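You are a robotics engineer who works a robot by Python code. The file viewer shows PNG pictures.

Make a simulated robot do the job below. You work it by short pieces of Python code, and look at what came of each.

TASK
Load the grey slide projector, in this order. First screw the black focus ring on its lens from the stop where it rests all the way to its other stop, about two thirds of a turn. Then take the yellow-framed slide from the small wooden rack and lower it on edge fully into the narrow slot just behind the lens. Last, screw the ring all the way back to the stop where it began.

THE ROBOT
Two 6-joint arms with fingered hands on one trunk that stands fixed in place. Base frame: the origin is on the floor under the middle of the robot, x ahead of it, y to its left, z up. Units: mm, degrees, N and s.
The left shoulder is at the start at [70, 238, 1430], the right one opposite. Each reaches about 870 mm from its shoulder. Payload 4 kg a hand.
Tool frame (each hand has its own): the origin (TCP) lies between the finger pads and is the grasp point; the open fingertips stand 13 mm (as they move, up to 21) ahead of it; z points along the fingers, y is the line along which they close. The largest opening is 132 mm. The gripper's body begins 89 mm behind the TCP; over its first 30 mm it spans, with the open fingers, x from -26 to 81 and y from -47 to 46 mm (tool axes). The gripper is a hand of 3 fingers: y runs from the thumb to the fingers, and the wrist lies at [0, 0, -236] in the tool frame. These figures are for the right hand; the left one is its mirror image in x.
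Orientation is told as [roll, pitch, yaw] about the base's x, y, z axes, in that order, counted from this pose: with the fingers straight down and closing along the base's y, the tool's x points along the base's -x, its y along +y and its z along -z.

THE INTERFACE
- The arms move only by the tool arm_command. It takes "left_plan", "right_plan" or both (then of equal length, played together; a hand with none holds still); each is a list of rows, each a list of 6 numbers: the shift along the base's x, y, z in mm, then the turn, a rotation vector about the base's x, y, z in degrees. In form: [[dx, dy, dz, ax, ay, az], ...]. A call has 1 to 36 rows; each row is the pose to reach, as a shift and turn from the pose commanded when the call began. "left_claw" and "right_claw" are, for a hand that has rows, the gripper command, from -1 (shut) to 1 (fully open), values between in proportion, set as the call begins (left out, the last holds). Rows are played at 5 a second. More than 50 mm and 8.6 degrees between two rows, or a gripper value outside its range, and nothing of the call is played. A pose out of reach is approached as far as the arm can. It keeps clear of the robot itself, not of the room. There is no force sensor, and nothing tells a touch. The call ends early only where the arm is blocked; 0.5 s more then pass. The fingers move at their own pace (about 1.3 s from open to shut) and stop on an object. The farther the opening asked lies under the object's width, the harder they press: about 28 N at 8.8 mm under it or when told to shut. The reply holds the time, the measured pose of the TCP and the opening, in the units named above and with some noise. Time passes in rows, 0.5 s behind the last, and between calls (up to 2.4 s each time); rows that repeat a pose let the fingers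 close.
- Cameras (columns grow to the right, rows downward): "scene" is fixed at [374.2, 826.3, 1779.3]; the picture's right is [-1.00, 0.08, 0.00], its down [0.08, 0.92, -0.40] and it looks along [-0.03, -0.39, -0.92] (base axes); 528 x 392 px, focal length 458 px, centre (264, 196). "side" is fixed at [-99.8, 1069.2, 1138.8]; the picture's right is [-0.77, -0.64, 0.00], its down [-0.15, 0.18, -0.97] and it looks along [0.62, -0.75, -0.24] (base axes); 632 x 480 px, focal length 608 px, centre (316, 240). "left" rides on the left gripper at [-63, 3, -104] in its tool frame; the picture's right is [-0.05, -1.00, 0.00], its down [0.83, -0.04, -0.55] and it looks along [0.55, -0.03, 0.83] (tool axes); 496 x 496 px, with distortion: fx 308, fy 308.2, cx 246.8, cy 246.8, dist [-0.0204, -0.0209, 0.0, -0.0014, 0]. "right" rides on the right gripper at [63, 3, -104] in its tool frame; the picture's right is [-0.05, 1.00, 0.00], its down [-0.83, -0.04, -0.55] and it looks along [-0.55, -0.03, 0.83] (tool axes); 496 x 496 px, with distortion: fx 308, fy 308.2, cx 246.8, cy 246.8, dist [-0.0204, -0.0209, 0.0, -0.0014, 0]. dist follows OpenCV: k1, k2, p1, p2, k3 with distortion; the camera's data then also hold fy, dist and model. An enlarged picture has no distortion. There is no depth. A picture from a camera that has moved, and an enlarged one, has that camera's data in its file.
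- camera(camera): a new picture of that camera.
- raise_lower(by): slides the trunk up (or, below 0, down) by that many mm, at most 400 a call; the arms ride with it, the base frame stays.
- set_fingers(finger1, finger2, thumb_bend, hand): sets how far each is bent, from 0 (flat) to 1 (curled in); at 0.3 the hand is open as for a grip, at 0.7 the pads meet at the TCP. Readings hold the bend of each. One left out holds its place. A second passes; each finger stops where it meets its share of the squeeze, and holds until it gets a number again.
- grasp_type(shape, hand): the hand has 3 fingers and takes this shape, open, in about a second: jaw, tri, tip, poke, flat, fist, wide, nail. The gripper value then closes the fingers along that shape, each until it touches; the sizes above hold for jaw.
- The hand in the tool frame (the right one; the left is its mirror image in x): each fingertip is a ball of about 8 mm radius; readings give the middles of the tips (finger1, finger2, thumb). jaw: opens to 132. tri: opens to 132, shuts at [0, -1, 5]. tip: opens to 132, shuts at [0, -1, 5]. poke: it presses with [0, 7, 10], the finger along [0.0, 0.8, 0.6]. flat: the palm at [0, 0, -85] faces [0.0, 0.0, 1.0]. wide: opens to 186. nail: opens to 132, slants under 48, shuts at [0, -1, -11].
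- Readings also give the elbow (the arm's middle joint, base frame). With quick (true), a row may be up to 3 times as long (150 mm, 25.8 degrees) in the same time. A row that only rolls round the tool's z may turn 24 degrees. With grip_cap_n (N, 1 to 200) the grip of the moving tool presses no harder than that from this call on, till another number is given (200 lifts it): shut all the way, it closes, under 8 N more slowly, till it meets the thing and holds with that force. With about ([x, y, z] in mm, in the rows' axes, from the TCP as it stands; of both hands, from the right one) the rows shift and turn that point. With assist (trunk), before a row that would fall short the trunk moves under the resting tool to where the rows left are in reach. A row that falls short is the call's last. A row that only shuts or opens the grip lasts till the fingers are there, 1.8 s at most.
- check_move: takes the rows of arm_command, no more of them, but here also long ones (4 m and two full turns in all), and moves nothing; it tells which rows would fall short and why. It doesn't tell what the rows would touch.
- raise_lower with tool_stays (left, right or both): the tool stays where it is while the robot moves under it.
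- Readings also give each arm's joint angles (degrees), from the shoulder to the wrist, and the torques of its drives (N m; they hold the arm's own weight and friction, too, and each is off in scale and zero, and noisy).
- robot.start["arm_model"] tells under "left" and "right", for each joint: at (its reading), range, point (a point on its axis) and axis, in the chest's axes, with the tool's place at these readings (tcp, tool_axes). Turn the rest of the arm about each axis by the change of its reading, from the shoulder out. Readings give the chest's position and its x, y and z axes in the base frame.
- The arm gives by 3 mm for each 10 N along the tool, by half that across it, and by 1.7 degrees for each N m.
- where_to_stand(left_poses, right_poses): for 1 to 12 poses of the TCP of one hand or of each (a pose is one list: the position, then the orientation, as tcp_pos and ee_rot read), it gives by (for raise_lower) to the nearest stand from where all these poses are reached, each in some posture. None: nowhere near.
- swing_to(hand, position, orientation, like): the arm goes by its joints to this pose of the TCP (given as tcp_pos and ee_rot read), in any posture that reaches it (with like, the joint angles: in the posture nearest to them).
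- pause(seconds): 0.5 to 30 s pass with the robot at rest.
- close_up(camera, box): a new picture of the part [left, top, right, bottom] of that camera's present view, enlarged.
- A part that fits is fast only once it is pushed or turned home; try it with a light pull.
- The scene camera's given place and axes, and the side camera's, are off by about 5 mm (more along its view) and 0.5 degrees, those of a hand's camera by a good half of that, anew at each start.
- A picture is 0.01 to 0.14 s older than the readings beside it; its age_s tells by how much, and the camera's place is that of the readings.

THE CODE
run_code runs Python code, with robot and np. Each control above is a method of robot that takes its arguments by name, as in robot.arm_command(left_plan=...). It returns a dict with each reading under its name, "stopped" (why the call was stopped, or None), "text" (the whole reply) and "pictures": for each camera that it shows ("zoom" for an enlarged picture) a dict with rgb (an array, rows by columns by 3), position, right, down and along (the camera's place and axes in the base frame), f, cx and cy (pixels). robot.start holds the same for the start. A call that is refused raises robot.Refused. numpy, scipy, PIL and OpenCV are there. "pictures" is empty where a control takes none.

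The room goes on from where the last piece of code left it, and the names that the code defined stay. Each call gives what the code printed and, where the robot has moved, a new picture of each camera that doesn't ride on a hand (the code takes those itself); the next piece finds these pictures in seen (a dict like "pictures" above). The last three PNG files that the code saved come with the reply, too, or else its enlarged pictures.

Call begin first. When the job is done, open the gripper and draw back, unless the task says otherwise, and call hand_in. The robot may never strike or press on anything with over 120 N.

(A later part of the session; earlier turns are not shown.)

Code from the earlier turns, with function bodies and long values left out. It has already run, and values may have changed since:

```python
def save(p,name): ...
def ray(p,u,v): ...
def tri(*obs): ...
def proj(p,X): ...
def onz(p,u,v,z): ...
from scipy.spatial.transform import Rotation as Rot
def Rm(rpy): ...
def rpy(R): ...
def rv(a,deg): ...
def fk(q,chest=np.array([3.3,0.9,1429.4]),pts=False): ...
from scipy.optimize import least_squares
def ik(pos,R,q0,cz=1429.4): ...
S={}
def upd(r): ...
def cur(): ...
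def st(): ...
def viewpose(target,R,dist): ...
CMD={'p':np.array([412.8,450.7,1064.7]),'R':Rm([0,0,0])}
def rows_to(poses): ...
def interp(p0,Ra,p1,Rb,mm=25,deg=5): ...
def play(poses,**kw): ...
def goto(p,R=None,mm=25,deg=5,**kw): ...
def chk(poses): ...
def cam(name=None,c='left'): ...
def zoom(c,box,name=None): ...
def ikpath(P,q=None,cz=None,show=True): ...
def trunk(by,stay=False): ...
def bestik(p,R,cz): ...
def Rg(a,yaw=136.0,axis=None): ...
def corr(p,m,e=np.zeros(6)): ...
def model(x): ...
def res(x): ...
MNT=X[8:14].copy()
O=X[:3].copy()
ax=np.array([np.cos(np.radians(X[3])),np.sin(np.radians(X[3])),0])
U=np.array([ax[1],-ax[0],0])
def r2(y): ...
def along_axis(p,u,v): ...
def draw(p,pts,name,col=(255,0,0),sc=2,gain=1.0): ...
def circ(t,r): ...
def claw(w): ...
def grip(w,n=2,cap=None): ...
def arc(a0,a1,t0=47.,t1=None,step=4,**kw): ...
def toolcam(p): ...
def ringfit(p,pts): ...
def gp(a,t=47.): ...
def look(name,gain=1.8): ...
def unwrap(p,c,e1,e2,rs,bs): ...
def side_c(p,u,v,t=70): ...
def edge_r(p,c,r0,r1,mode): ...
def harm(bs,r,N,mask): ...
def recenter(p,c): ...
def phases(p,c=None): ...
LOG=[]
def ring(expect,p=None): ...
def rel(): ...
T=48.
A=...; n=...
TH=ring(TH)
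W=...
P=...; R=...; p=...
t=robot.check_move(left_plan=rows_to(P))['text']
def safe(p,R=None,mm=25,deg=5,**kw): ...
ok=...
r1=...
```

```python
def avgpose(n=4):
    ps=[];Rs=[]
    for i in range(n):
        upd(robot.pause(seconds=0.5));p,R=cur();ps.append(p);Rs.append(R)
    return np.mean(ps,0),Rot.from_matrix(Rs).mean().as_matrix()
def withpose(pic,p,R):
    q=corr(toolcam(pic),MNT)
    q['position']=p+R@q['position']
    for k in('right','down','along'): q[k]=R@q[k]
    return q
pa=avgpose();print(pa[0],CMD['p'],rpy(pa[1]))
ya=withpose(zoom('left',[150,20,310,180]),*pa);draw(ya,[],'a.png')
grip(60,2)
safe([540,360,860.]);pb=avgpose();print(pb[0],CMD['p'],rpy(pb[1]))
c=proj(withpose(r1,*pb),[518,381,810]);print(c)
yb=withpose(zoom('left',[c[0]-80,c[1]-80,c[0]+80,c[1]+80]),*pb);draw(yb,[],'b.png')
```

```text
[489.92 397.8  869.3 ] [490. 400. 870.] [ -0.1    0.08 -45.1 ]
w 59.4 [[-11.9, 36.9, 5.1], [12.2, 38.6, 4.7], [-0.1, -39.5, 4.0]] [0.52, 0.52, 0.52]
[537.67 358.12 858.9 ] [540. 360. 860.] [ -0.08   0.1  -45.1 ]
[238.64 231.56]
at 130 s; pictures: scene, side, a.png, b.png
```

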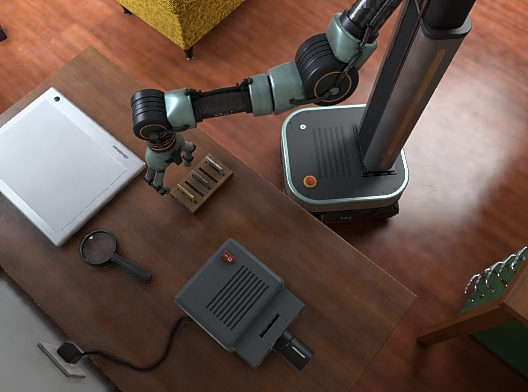

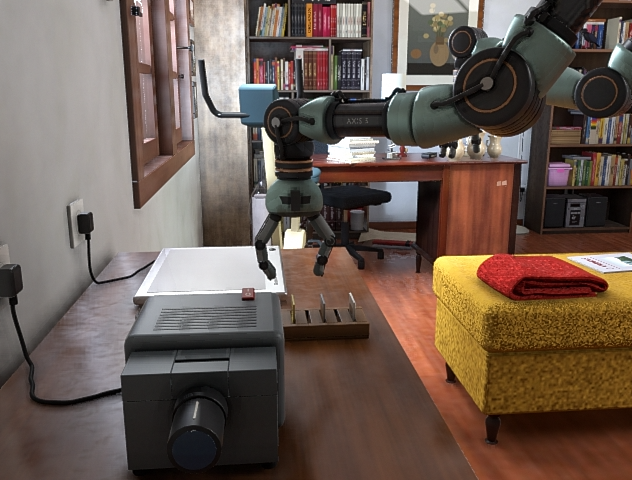

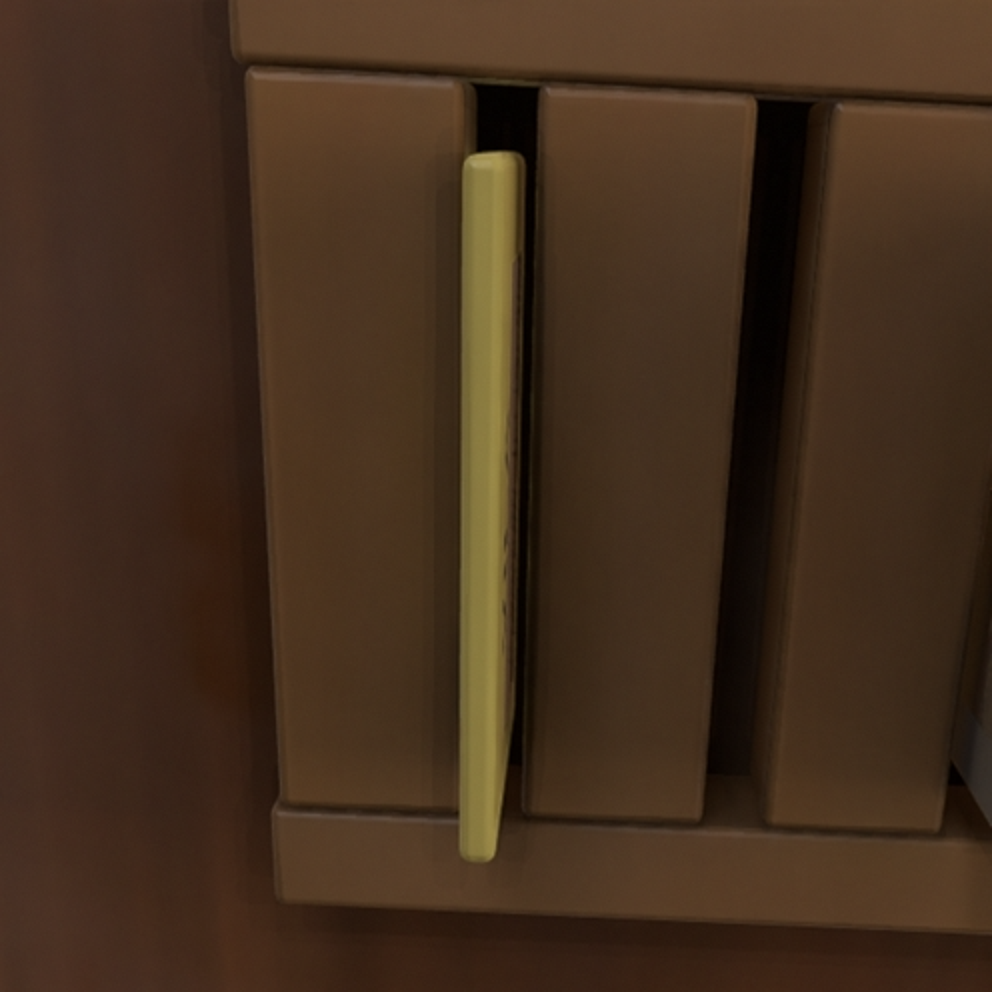

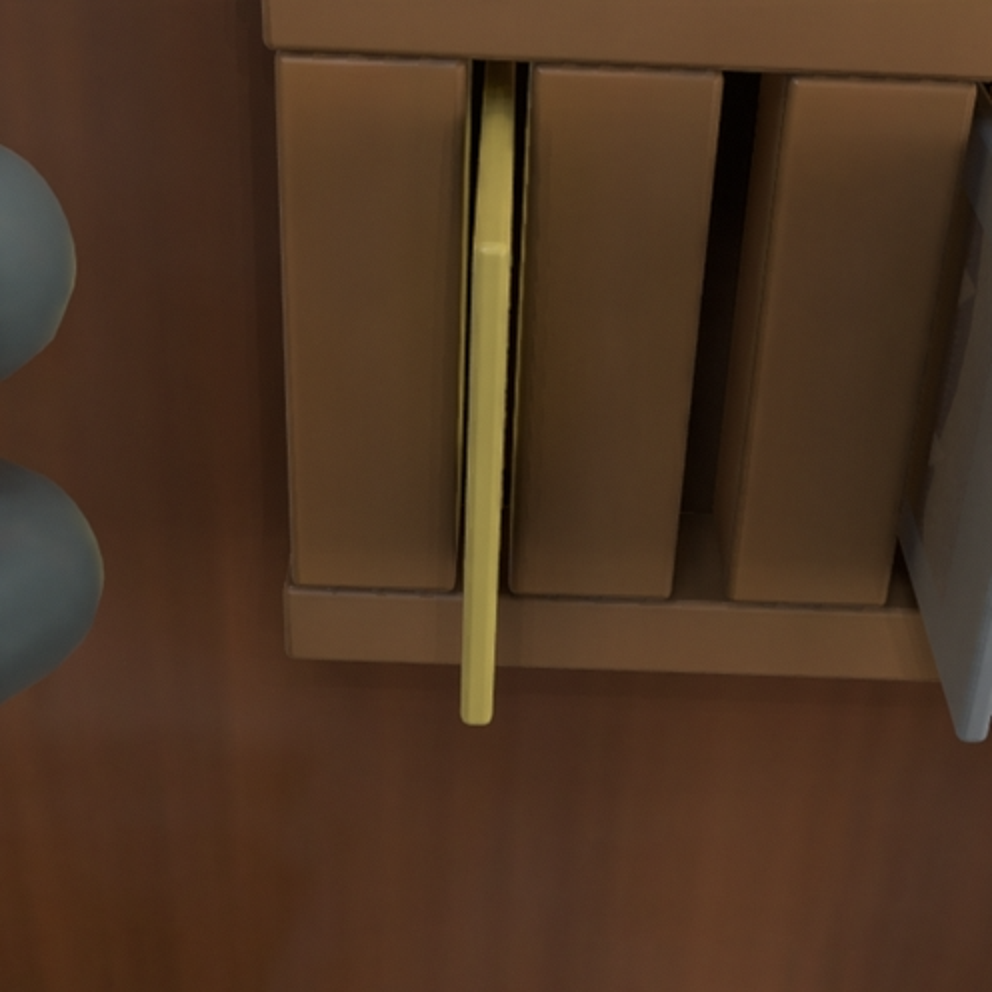

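```python
def h(u,v): return u/2-.5,v/2-.5
E1,e1=tri((ya,*h(486,156)),(yb,*h(491,245)));E2,e2=tri((ya,*h(477,861)),(yb,*h(476,723)))
print(E1,e1,E2,e2,np.linalg.norm(E2-E1),np.degrees(np.arctan2(*(E2-E1)[[1,0]])),(E1+E2)/2)
print('rack',tri((ya,*h(541,88)),(yb,*h(534,66))),tri((ya,*h(524,815)),(yb,*h(510,592))),tri((ya,*h(469,84)),(yb,*h(467,62))))
print('thick',np.linalg.norm(onz(yb,*h(461,715),E2[2])-onz(yb,*h(493,715),E2[2])))
print('grey',onz(yb,*h(971,740),E2[2]))
```

```text
[540.5 360.5 821.8] [0.3, 0.3] [505.9 395.  821.4] [0.4, 0.4] 48.862767011294004 135.08291713388496 [523.2  377.75 821.6 ]
rack (array([541.6, 355. , 791.7]), [0.5, 0.5]) (array([500.2, 396.1, 791.9]), [0.4, 0.4]) (array([545.8, 359.2, 791.2]), [0.3, 0.3])
thick 3.114482300479511
grey [472.2 361.2 821.4]
at 130 s; pictures: none, as the robot has not moved
```

```python
grip(26,5)
safe([524.5,379.8,842.],mm=10);pc=avgpose();print(pc[0],CMD['p'],rpy(pc[1]))
c=proj(withpose(r1,*pc),[523,378,818]);print(c)
yc=withpose(zoom('left',[c[0]-90,c[1]-90,c[0]+90,c[1]+90]),*pc);draw(yc,[E1,E2],'a.png',gain=1.3)
sv=zoom('side',[255,250,355,340],'b.png')
```

```text
w 26.1 [[-12.1, 21.3, 4.7], [11.5, 20.8, 4.8], [0.3, -22.2, 3.5]] [0.62, 0.62, 0.62]
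[523.5  376.13 841.4 ] [524.5 379.8 842. ] [ -0.1   0.1 -45.1]
[242.71 207.55]
at 136 s; pictures: scene, side, a.png, b.png
```

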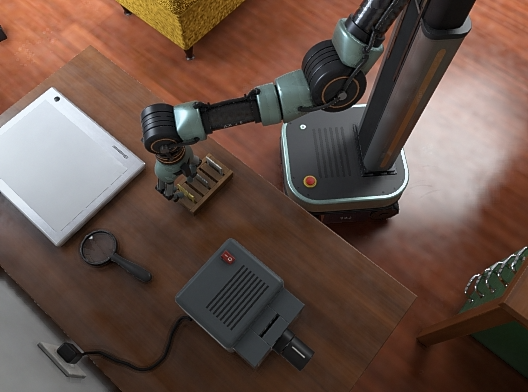

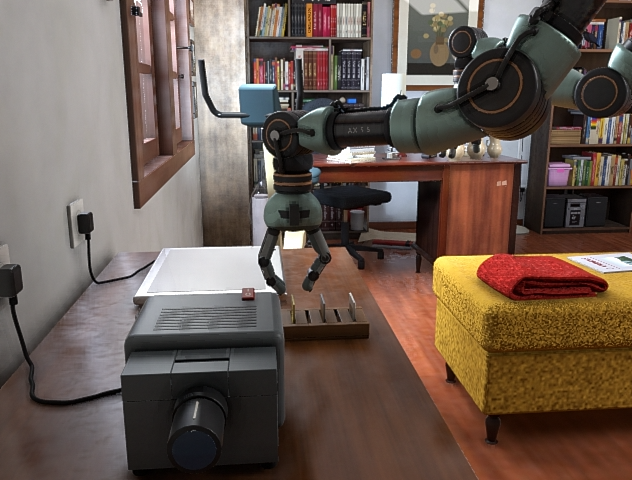

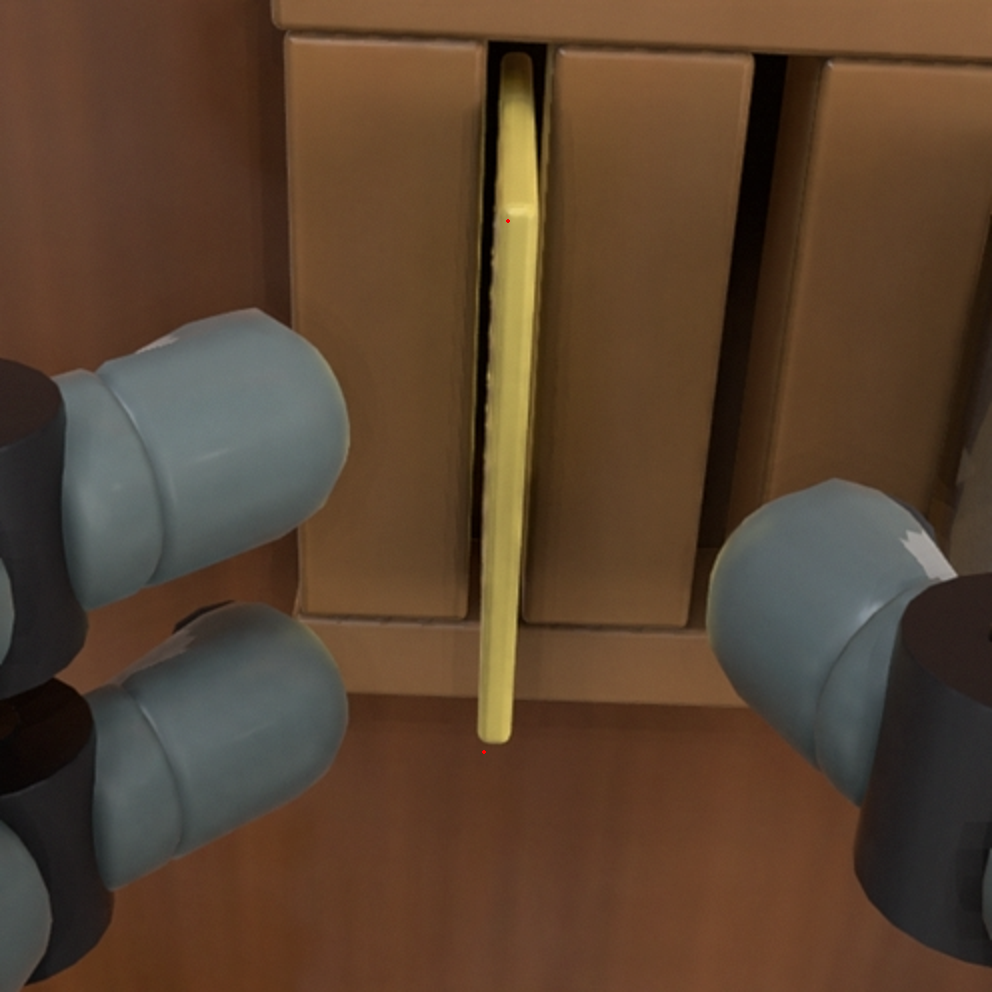

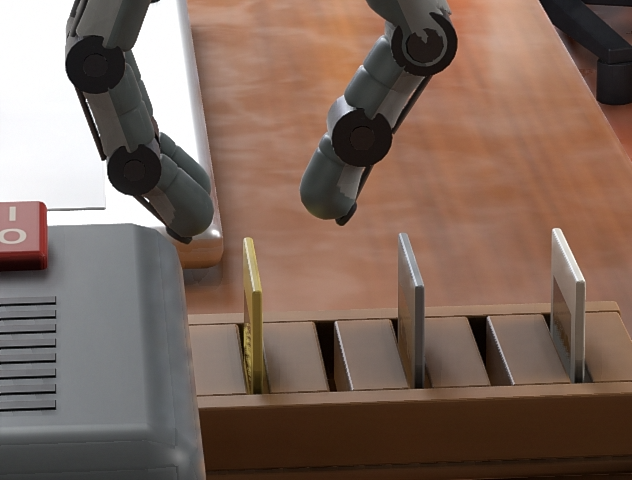

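```python
th=pc[0]+pc[1]@np.array([0.2,-22.2,3.8]);f2=pc[0]+pc[1]@np.array([12,21,5.])
print(proj(sv,th),proj(sv,f2))
d=np.array([326,194])-proj(sv,th);print(d, np.array([189,212])-proj(sv,f2))
Ea=tri((yc,*h(520,208)),(sv,*(np.array([249,239])-d)));Eb=tri((yc,*h(494,742)),(sv,*(np.array([257,292])-d)))
print(Ea,Eb,np.linalg.norm(Ea[0]-Eb[0]))
print(tri((ya,*h(486,156)),(yb,*h(491,245)),(yc,*h(520,208))),tri((ya,*h(477,861)),(yb,*h(476,723)),(yc,*h(494,742))))
for z in(815,817,819,821):
    a_,b_=onz(yc,*h(520,208),z),onz(yc,*h(494,742),z);print(z,np.linalg.norm(a_-b_).round(1),pc[1].T@((a_+b_)/2-pc[0]))
```

```text
[314.33 178.29] [172.33 198.73]
[11.67 15.71] [16.67 13.27]
(array([539.3, 360.3, 816.5]), [0.0, 0.0]) (array([504. , 395.8, 817. ]), [0.2, 0.2]) 50.06585662904408
(array([540.5, 360.2, 821.4]), [0.7, 0.3, 0.8]) (array([505.6, 394.9, 820.6]), [0.8, 0.4, 0.9])
815 51.1 [ 3.54 -0.05 26.41]
817 50.3 [ 2.52  0.06 24.4 ]
819 49.4 [ 1.53  0.05 22.4 ]
821 48.7 [ 0.55  0.12 20.4 ]
at 136 s; pictures: none, as the robot has not moved
```

```python
Rt=CMD['R'];tgt=CMD['p']+Rt@np.array([2.5,0.7,0]);tgt[2]=815.0
safe(tgt,mm=7);pd=avgpose(2);print(pd[0],CMD['p'])
HB=[150,130,350,330]
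yd=zoom('left',HB);draw(yd,[],'a.png',gain=1.3)
grip(14,4)
grip(0,8,cap=12);st()
ye=zoom('left',HB);draw(ye,[],'b.png',gain=1.3)
sv2=zoom('side',[255,260,355,350],'c.png')
```

```text
[522.25 378.95 813.25] [523.23 382.06 815.  ]
w 14.8 [[-12.2, 14.8, 5.3], [11.8, 14.7, 5.3], [0.7, -16.1, 3.8]] [0.66, 0.66, 0.65]
w 0.0 [[-11.7, 6.8, 5.6], [12.2, 6.6, 5.1], [-1.3, -8.6, 4.3]] [0.71, 0.71, 0.7]
t 141.9 pos [522.3, 379.1, 813.3] rot [0.0, 0.1, -45.1] w 0.0 q [23.3, 15.6, 0.0, 55.2, 14.5, -79.5, 36.0] cz 1409.7 stop None
at 142 s; pictures: scene, side, a.png, b.png, c.png
```

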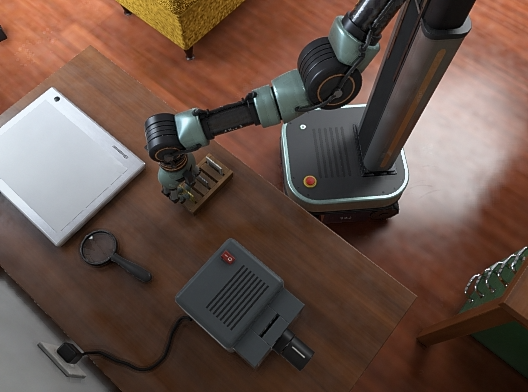

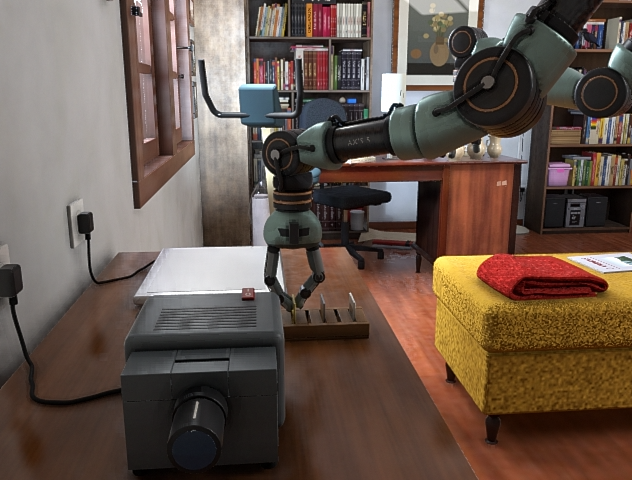

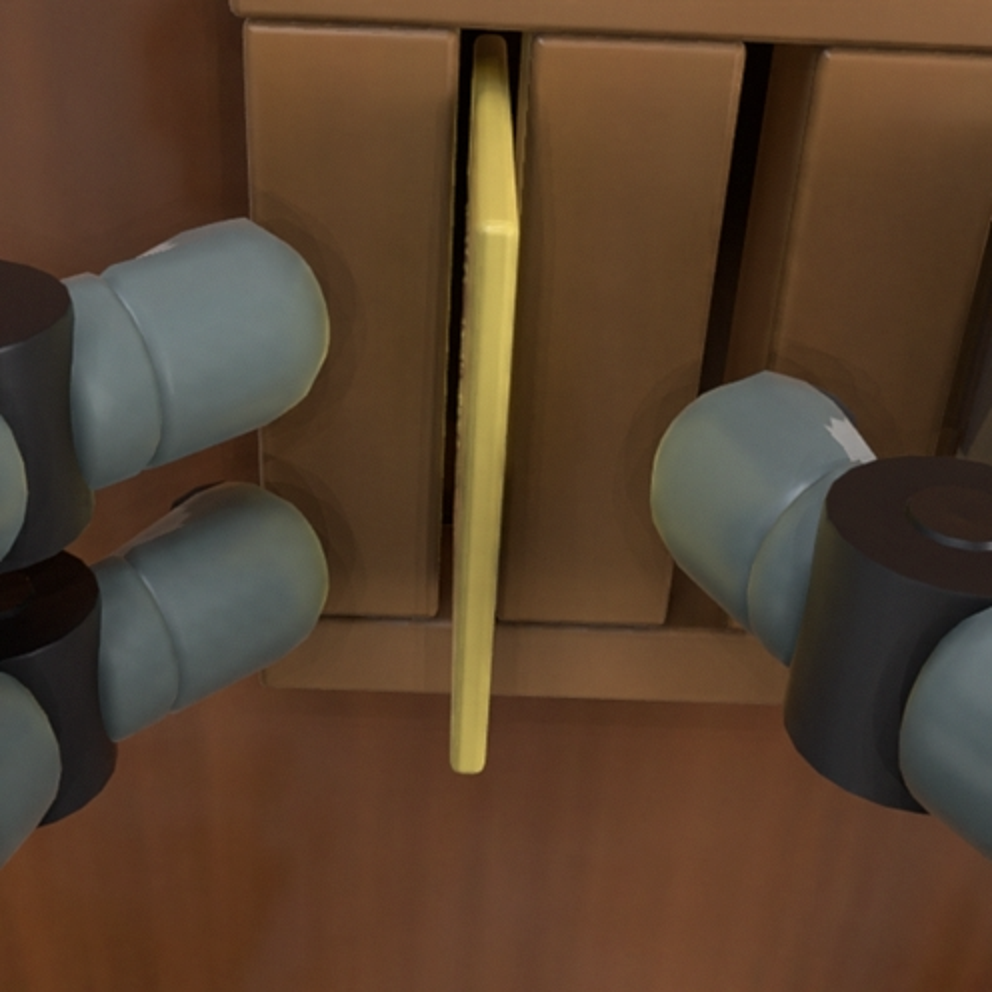

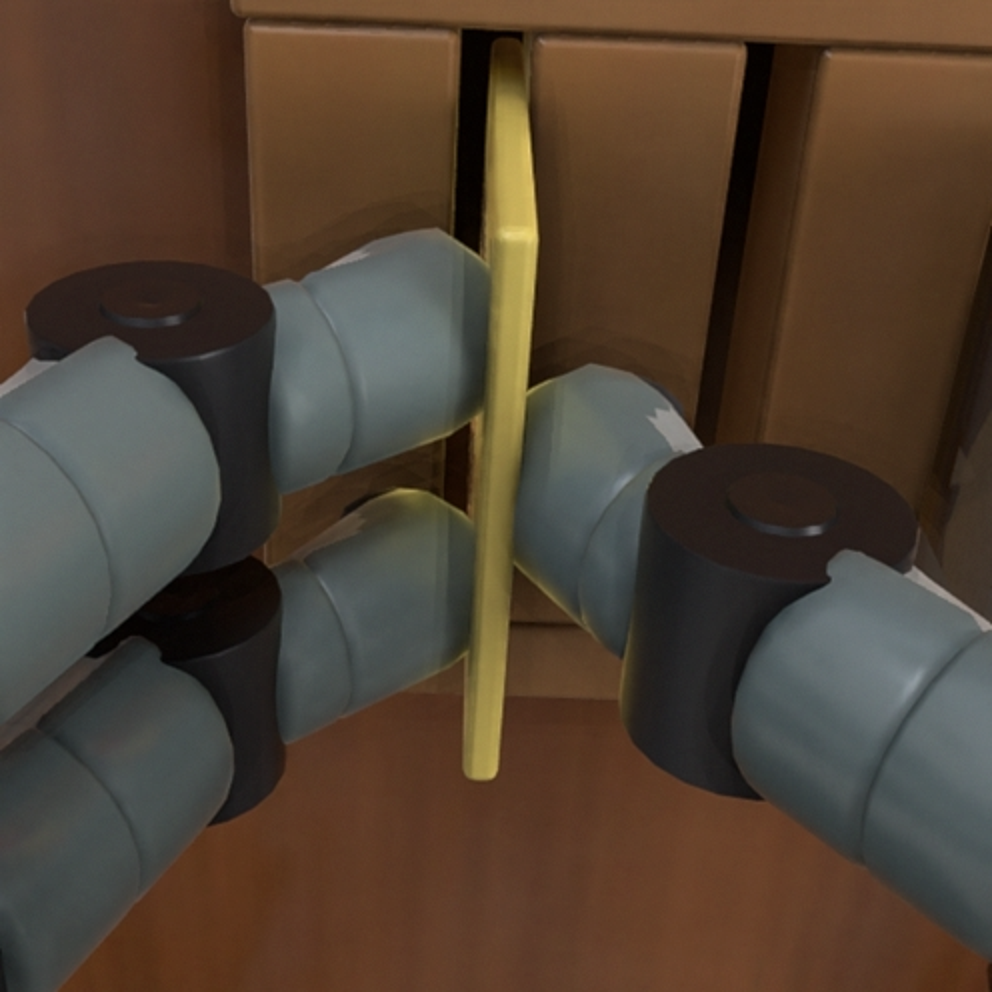

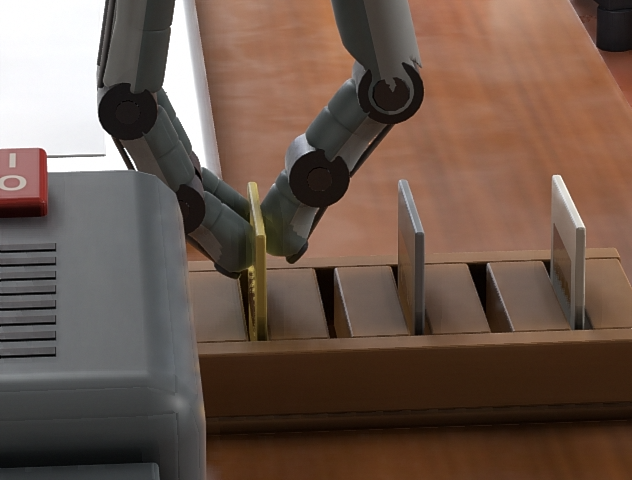

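```python
safe(CMD['p']+[0.4,0.4,40],mm=5);st()
yf=zoom('left',HB);draw(yf,[],'a.png',gain=1.3)
safe(CMD['p']+[0,0,60],mm=15);st()
sv3=zoom('side',[245,210,345,300],'b.png')
sc3=zoom('scene',[130,140,220,230],'c.png')
```

```text
t 144.1 pos [522.6, 380.9, 854.9] rot [-0.1, 0.1, -45.1] w 0.0 q [21.4, 17.2, 0.0, 65.2, 16.0, -87.4, 37.8] cz 1409.7 stop None
t 145.3 pos [523.8, 378.9, 914.6] rot [0.0, 0.0, -45.1] w 0.0 q [20.8, 19.2, 0.0, 76.5, 18.1, -97.9, 40.5] cz 1409.7 stop None
at 145 s; pictures: scene, side, a.png, b.png, c.png
```

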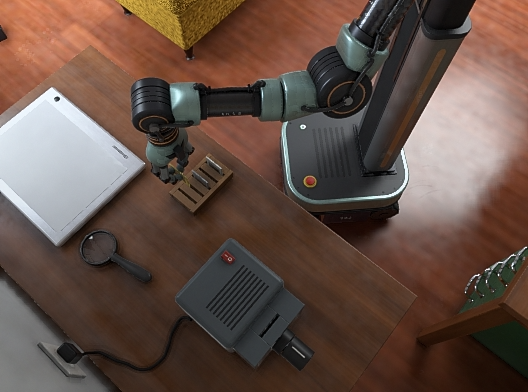

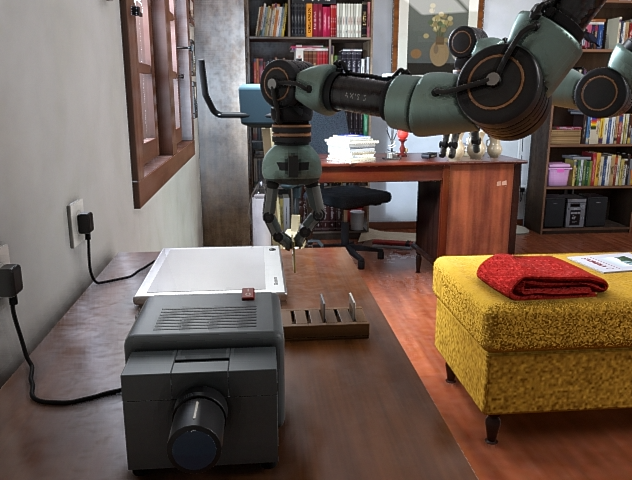

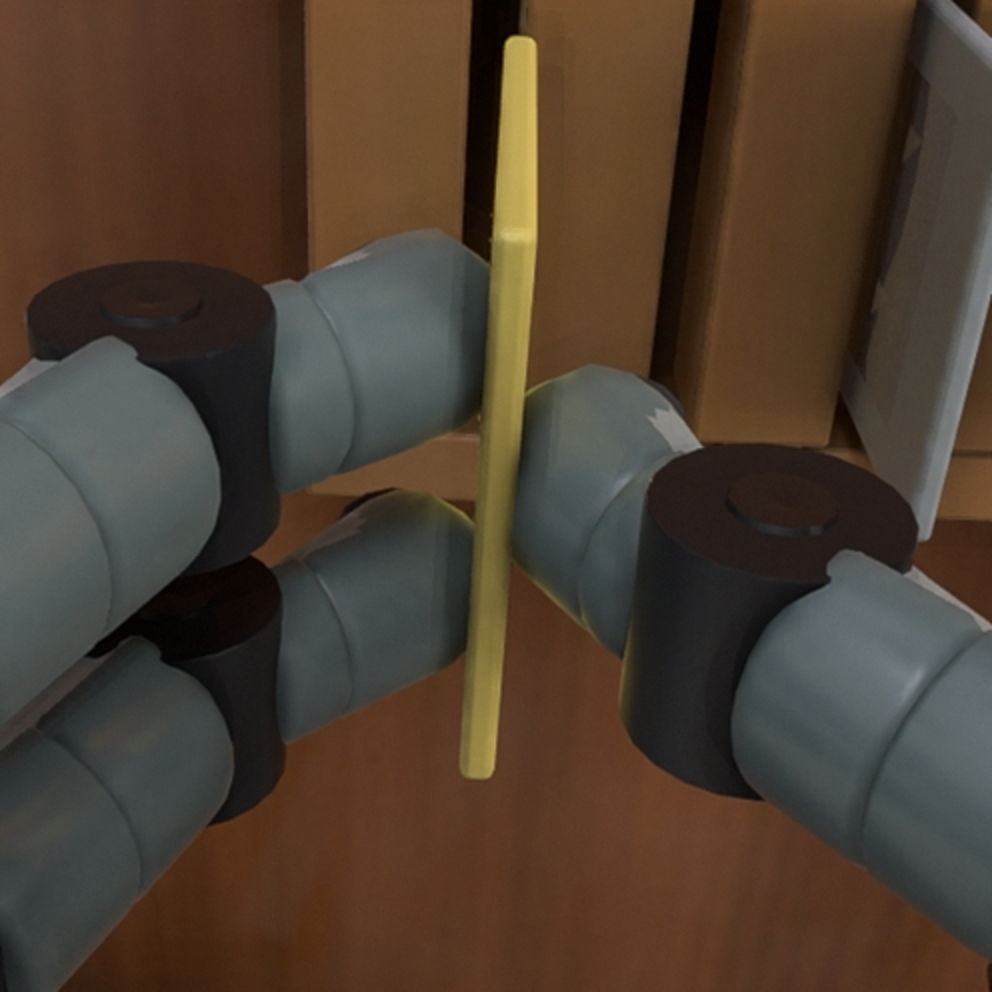

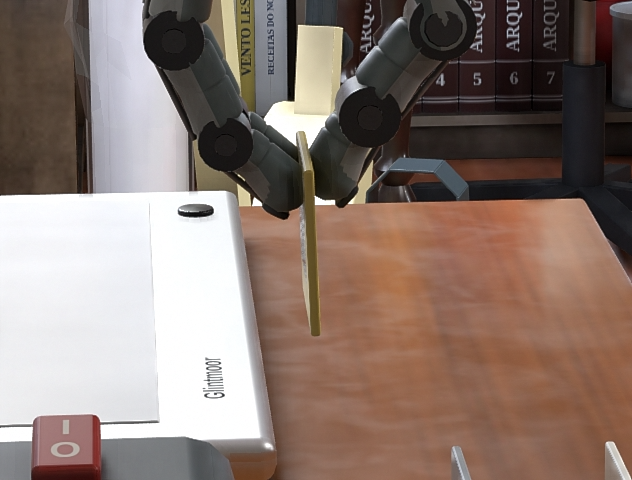

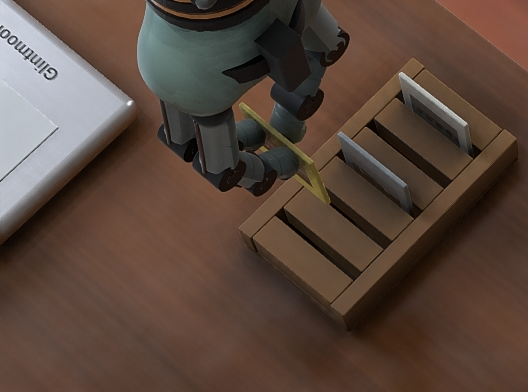

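```python
def slidefit(pic,pts):
    tcm=corr(toolcam(pic),MNT)
    def cor(x):
        R=Rot.from_rotvec(x[3:],degrees=True).as_matrix()
        return [x[:3]+R@np.array(v) for v in([-24.7,0,0.3],[25,0,0.3],[-24.7,0,49.7],[25,0,50])]
    def f(x):
        c=cor(x);return np.concatenate([(proj(tcm,c[i])-h(*pts[i]))/1.0 for i in range(3)]+[x[4:5]/1.0,[(x[2]+3.5)/1.5]])
    s=least_squares(f,[0,0,-3.,0,0,0]);return s.x,cor(s.x),s.fun
SX,SCN,fn=slidefit(yf,[(514,235),(477,777),(521,38)]);print(SX,np.round(SCN,1),fn)
SLOT=O-27.27*ax;print(SLOT)
ok=safe(CMD['p']+[0,0,50],mm=20) and safe([440,560,965.],Rm([0,0,-90]),mm=20,deg=4) and safe([SLOT[0]+1.5,SLOT[1]+2,960.],Rm([0,0,-135]),mm=20,deg=4)
st()
if ok:
    safe(CMD['p']-[0,0,20],mm=10);pg=avgpose();print(pg[0],CMD['p'],rpy(pg[1]))
    HB2=[130,70,370,330]
    yg=withpose(zoom('left',HB2),*pg);draw(yg,[],'a.png',gain=1.5)
    sv4=zoom('side',[140,265,260,375],'b.png')
    sc4=zoom('scene',[235,280,315,350],'c.png')
```

```text
[ 0.18 -1.68 -5.37  2.12 -0.87  0.07] [[-24.5  -1.7  -5.4]
 [ 25.2  -1.7  -4.7]
 [-25.3  -3.5  43.9]
 [ 24.4  -3.5  45. ]] [-0.   -0.07  0.02 -0.28 -0.02  0.32 -0.87 -1.24]
[354.37 704.6  876.41]
t 152.3 pos [355.8, 705.7, 958.2] rot [-0.1, -0.3, -134.9] w 0.0 q [0.5, 65.2, 0.0, 58.1, 68.3, -77.8, -74.3] cz 1409.5 stop None
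[353.82 703.4  940.28] [355.87 706.6  940.  ] [  -0.15   -0.3  -134.8 ]
at 155 s; pictures: scene, side, a.png, b.png, c.png
```

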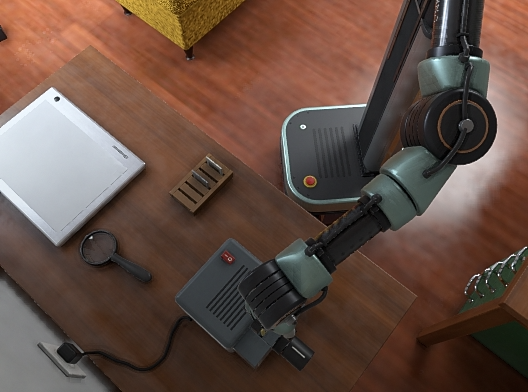

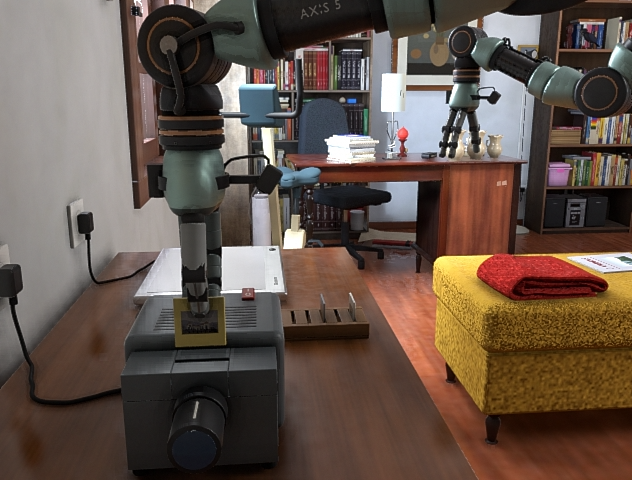

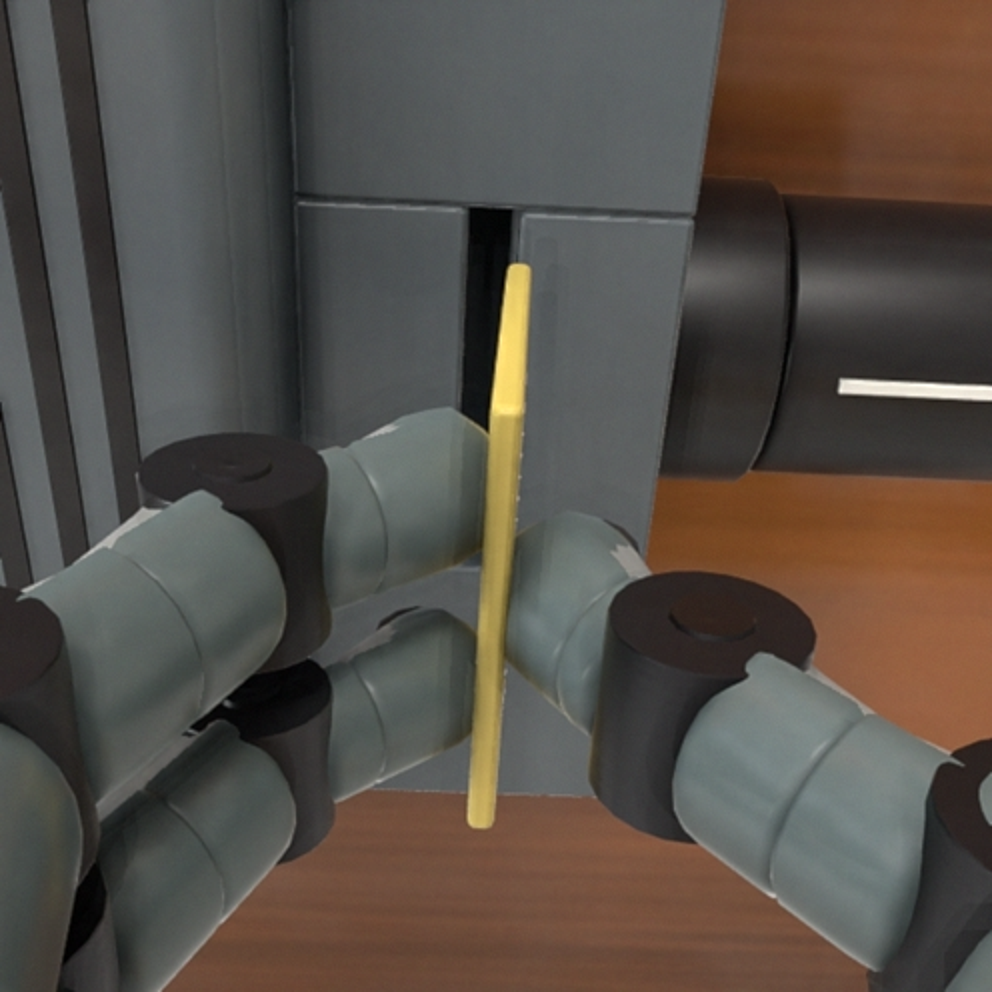

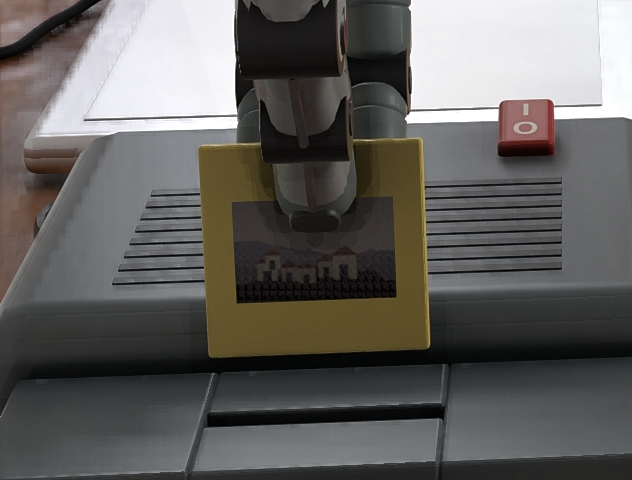

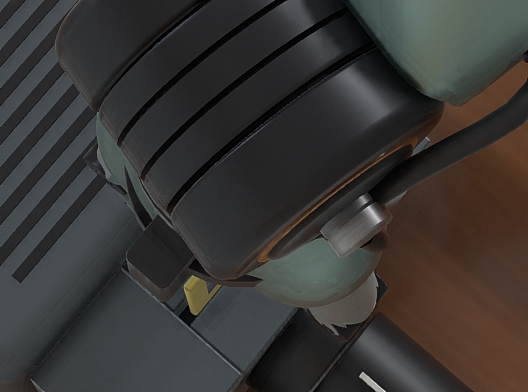

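```python
SX,SCN,fn=slidefit(yg,[(508,410),(481,826),(519,265)]);print(SX,np.round(SCN,1),fn)
def loc(Xp): d=np.array(Xp)-SLOT;return np.array([d@U,d@ax,d[2]]).round(1)
for c in SCN: print('slide',loc(pg[0]+pg[1]@c))
for z in(874.5,876.4):
  print(z)
  for n,uv in dict(near=(492,208),nearL=(466,208),nearR=(519,209),midL=(458,400),seamfront=(695,216),seamrear=(297,198),faredge=(560,795)).items(): print(n,loc(onz(yg,*h(*uv),z)))
# side view: rays cut with the slot's centre plane
def onslot(p,u,v,t=0):
    o,d=ray(p,u,v);return loc(o+d*(((SLOT+t*ax)-o)@ax)/(d@ax))
print('slide corners',[onslot(sv4,*uv,t=t) for uv,t in(((199,145),3),((423,138),3),((208,358),5),((430,349),5))])
print('slot ends',[onslot(sv4,*uv,t=t) for uv,t in(((204,428),3.8),((443,417),3.8),((208,413),-3.8),((445,403),-3.8))])
```

```text
[ 0.14 -1.63 -4.86  2.94 -0.37 -0.05] [[-24.6  -1.6  -4.7]
 [ 25.1  -1.7  -4.4]
 [-24.9  -4.2  44.6]
 [ 24.8  -4.2  45.2]] [-0.   -0.    0.02 -0.29 -0.02  0.24 -0.37 -0.91]
slide [-25.8   1.1  68.7]
slide [23.9  1.3 68.1]
slide [-26.4   3.7  19.4]
slide [23.3  4.  18.5]
874.5
near [-28.7   0.5  -1.9]
nearL [-28.6  -3.1  -1.9]
nearR [-28.8   4.3  -1.9]
midL [-0.8 -3.1 -1.9]
seamfront [-29.2  29.   -1.9]
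seamrear [-28.6 -26.6  -1.9]
faredge [75.9 19.6 -1.9]
876.4
near [-29.    0.5  -0. ]
nearL [-28.9  -3.1  -0. ]
nearR [-29.1   4.2  -0. ]
midL [-1.5 -3.1 -0. ]
seamfront [-29.5  28.7  -0. ]
seamrear [-29.  -26.3  -0. ]
faredge [74.4 19.3 -0. ]
slide corners [array([21.7,  3. , 64.8]), array([-28.2,   3. ,  64.8]), array([22.2,  5. , 14.2]), array([-28.1,   5. ,  14.3])]
slot ends [array([24.2,  3.8, -3.6]), array([-30.4,   3.8,  -3.3]), array([24.3, -3.8, -3.4]), array([-30.5,  -3.8,  -3.3])]
at 155 s; pictures: none, as the robot has not moved
```

```python
Rn=rv(U,-3.0)@CMD['R']
safe(CMD['p']-1.0*ax-[0,0,13],Rn,mm=4,deg=1)
def meas(n=2):
    global pg,yg,sv4
    pg=avgpose(n);print(pg[0],CMD['p'],rpy(pg[1]),S['left_width'])
    yg=withpose(zoom('left',HB2),*pg);draw(yg,[],'a.png',gain=1.5)
    sv4=zoom('side',[140,285,260,395],'b.png')
meas()
```

```text
[355.5 702.8 926.7] [356.58 705.9  927.  ] [   2.9   -0.2 -134.8] 0.0
at 158 s; pictures: scene, side, a.png, b.png
```

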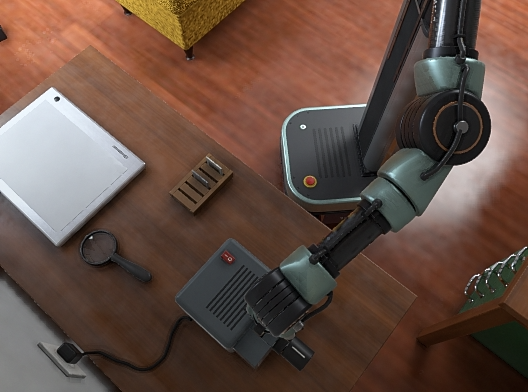

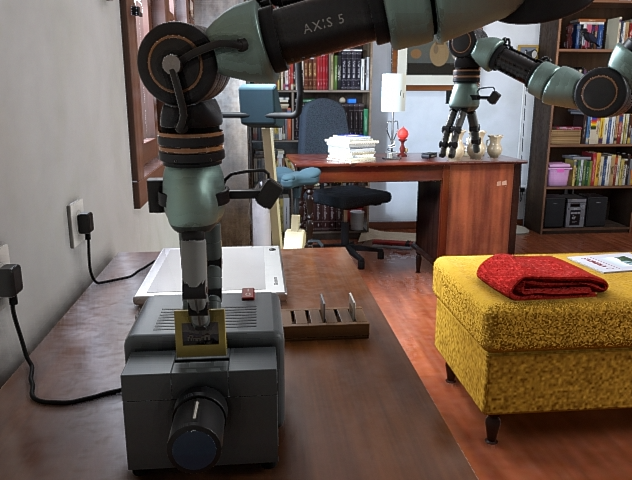

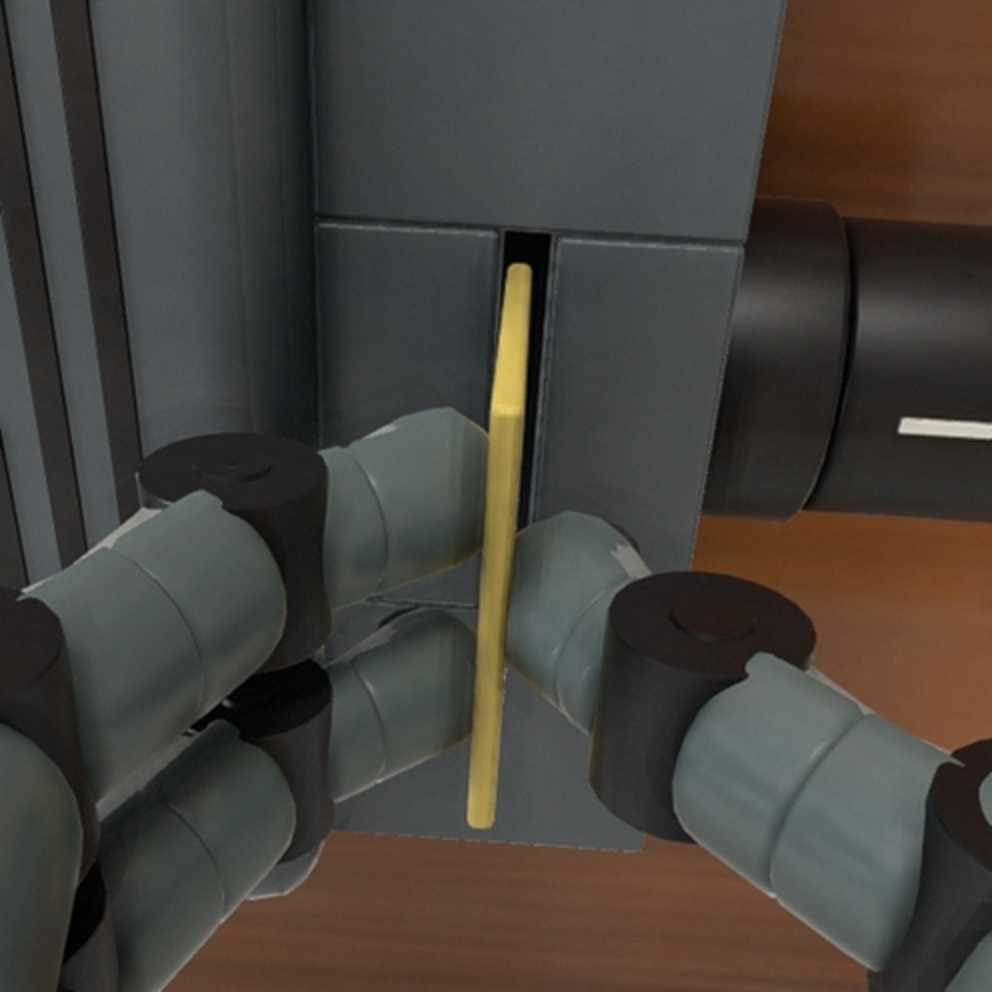

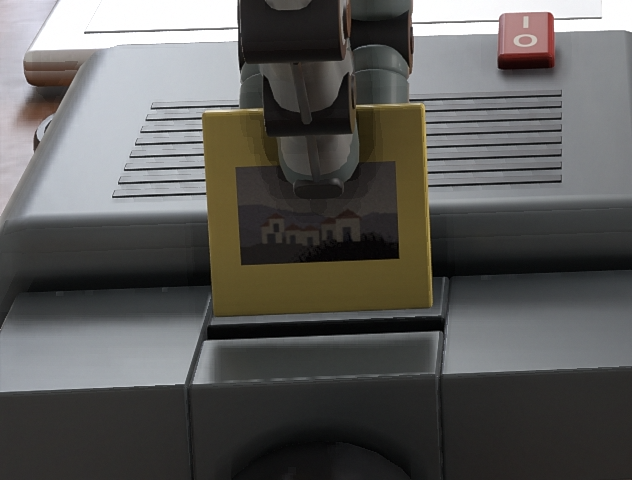

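```python
safe(CMD['p']+0.7*ax-0.3*U-[0,0,2],mm=2)
safe(CMD['p']-[0,0,14],mm=2.5);meas();print(S['left_joint torques'])
```

```text
[354.8  702.95 911.75] [355.87 706.18 911.  ] [   2.9   -0.2 -134.8] 0.0
[6.26, 15.42, 1.58, 1.22, 0.0, 0.15, 0.12]
at 161 s; pictures: scene, side, a.png, b.png
```

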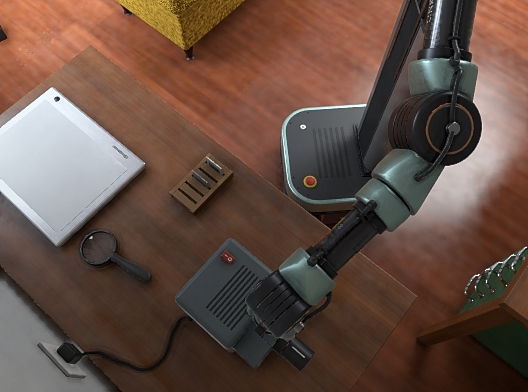

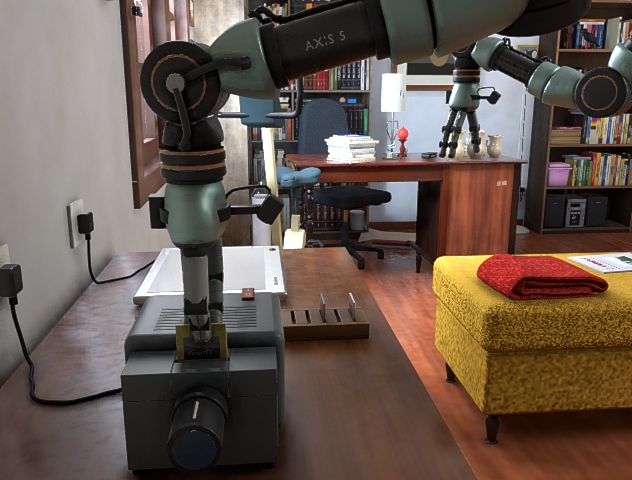

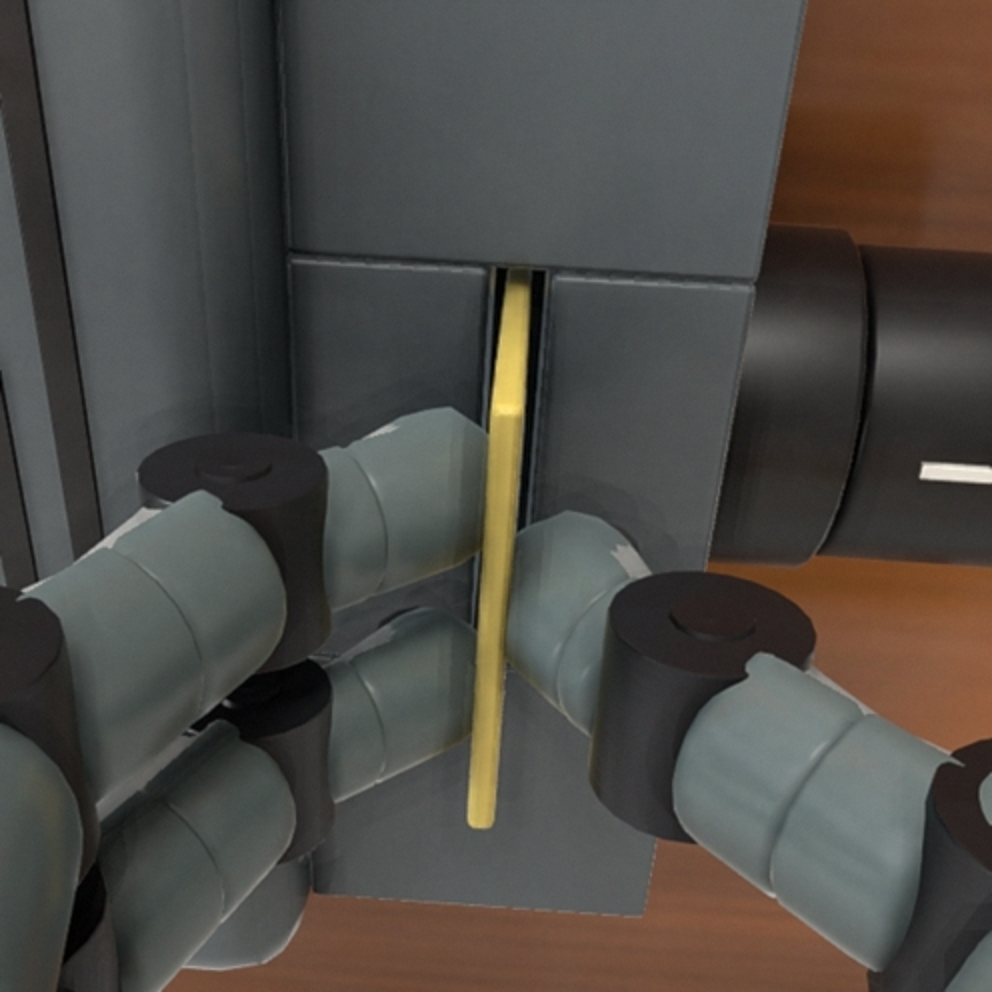

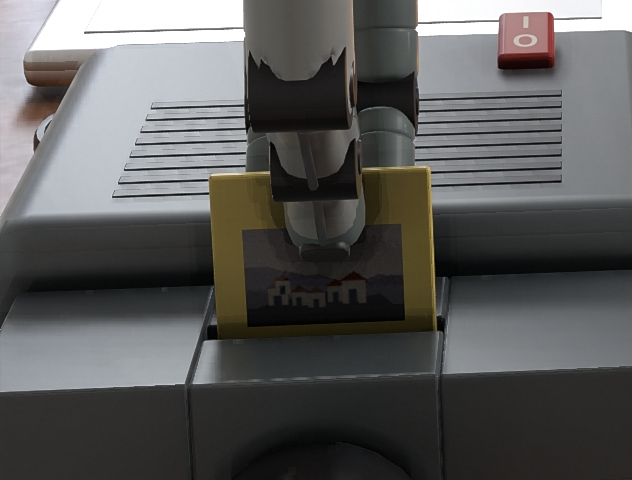

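```python
def ymask(p):
    a=p['rgb'].astype(float);return (a[...,0]-a[...,2]>0.45*a[...,0])&(a[...,1]>0.78*a[...,0])&(a[...,0]>45)
def slidetop(p):
    m=ymask(p);out=[]
    for c0,c1 in((222,238),(422,428)):
        col=m[:,c0:c1].mean(1);v=np.argmax(col[100:]>0.5)+100
        out.append(onslot(p,(c0+c1)/2,v-.5,1.5)[2]+3.4)
    return np.round(out,1)
def handfar(p):
    m=ymask(p)[:,225:260];return np.nonzero(m.sum(1)>5)[0].max()
print(slidetop(sv4),handfar(yg))
prev=slidetop(sv4).mean()
for dz in (6,4,3,2,2,2):
    goto(CMD['p']-[0,0,dz],mm=2)
    sv4=zoom('side',[140,285,260,395]);yg=zoom('left',HB2);t=slidetop(sv4)
    print(CMD['p'][2],S['left_tcp_pos'],t,handfar(yg),S['left_joint torques'])
    if prev-t.mean()<0.5*dz: print('seated?');break
    prev=t.mean()
draw(yg,[],'a.png',gain=1.5);save(sv4,'b.png')
```

```text
[39.2 39.5] 412
905.0 [355.8, 703.6, 903.8] [32.1 32.4] 412 [6.2, 15.5, 1.5, 1.49, 0.12, 0.26, 0.16]
901.0 [355.8, 702.4, 898.3] [28.2 28.4] 412 [6.99, 14.4, 1.48, 1.16, -0.08, 0.23, 0.1]
898.0 [355.4, 705.1, 896.8] [26.  26.2] 412 [6.89, 14.62, 1.64, 1.38, -0.07, 0.18, 0.16]
896.0 [355.9, 703.5, 896.4] [24.3 24.5] 412 [6.15, 14.5, 1.68, 1.15, 0.1, 0.23, 0.11]
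894.0 [355.3, 702.6, 894.4] [22.6 22.8] 412 [6.72, 13.91, 1.41, 1.06, -0.13, 0.32, 0.12]
892.0 [355.3, 702.7, 894.0] [22.6 22.8] 413 [5.91, 12.45, 1.39, 0.56, -0.2, 0.51, 0.1]
seated?
at 165 s; pictures: scene, side, a.png, b.png
```

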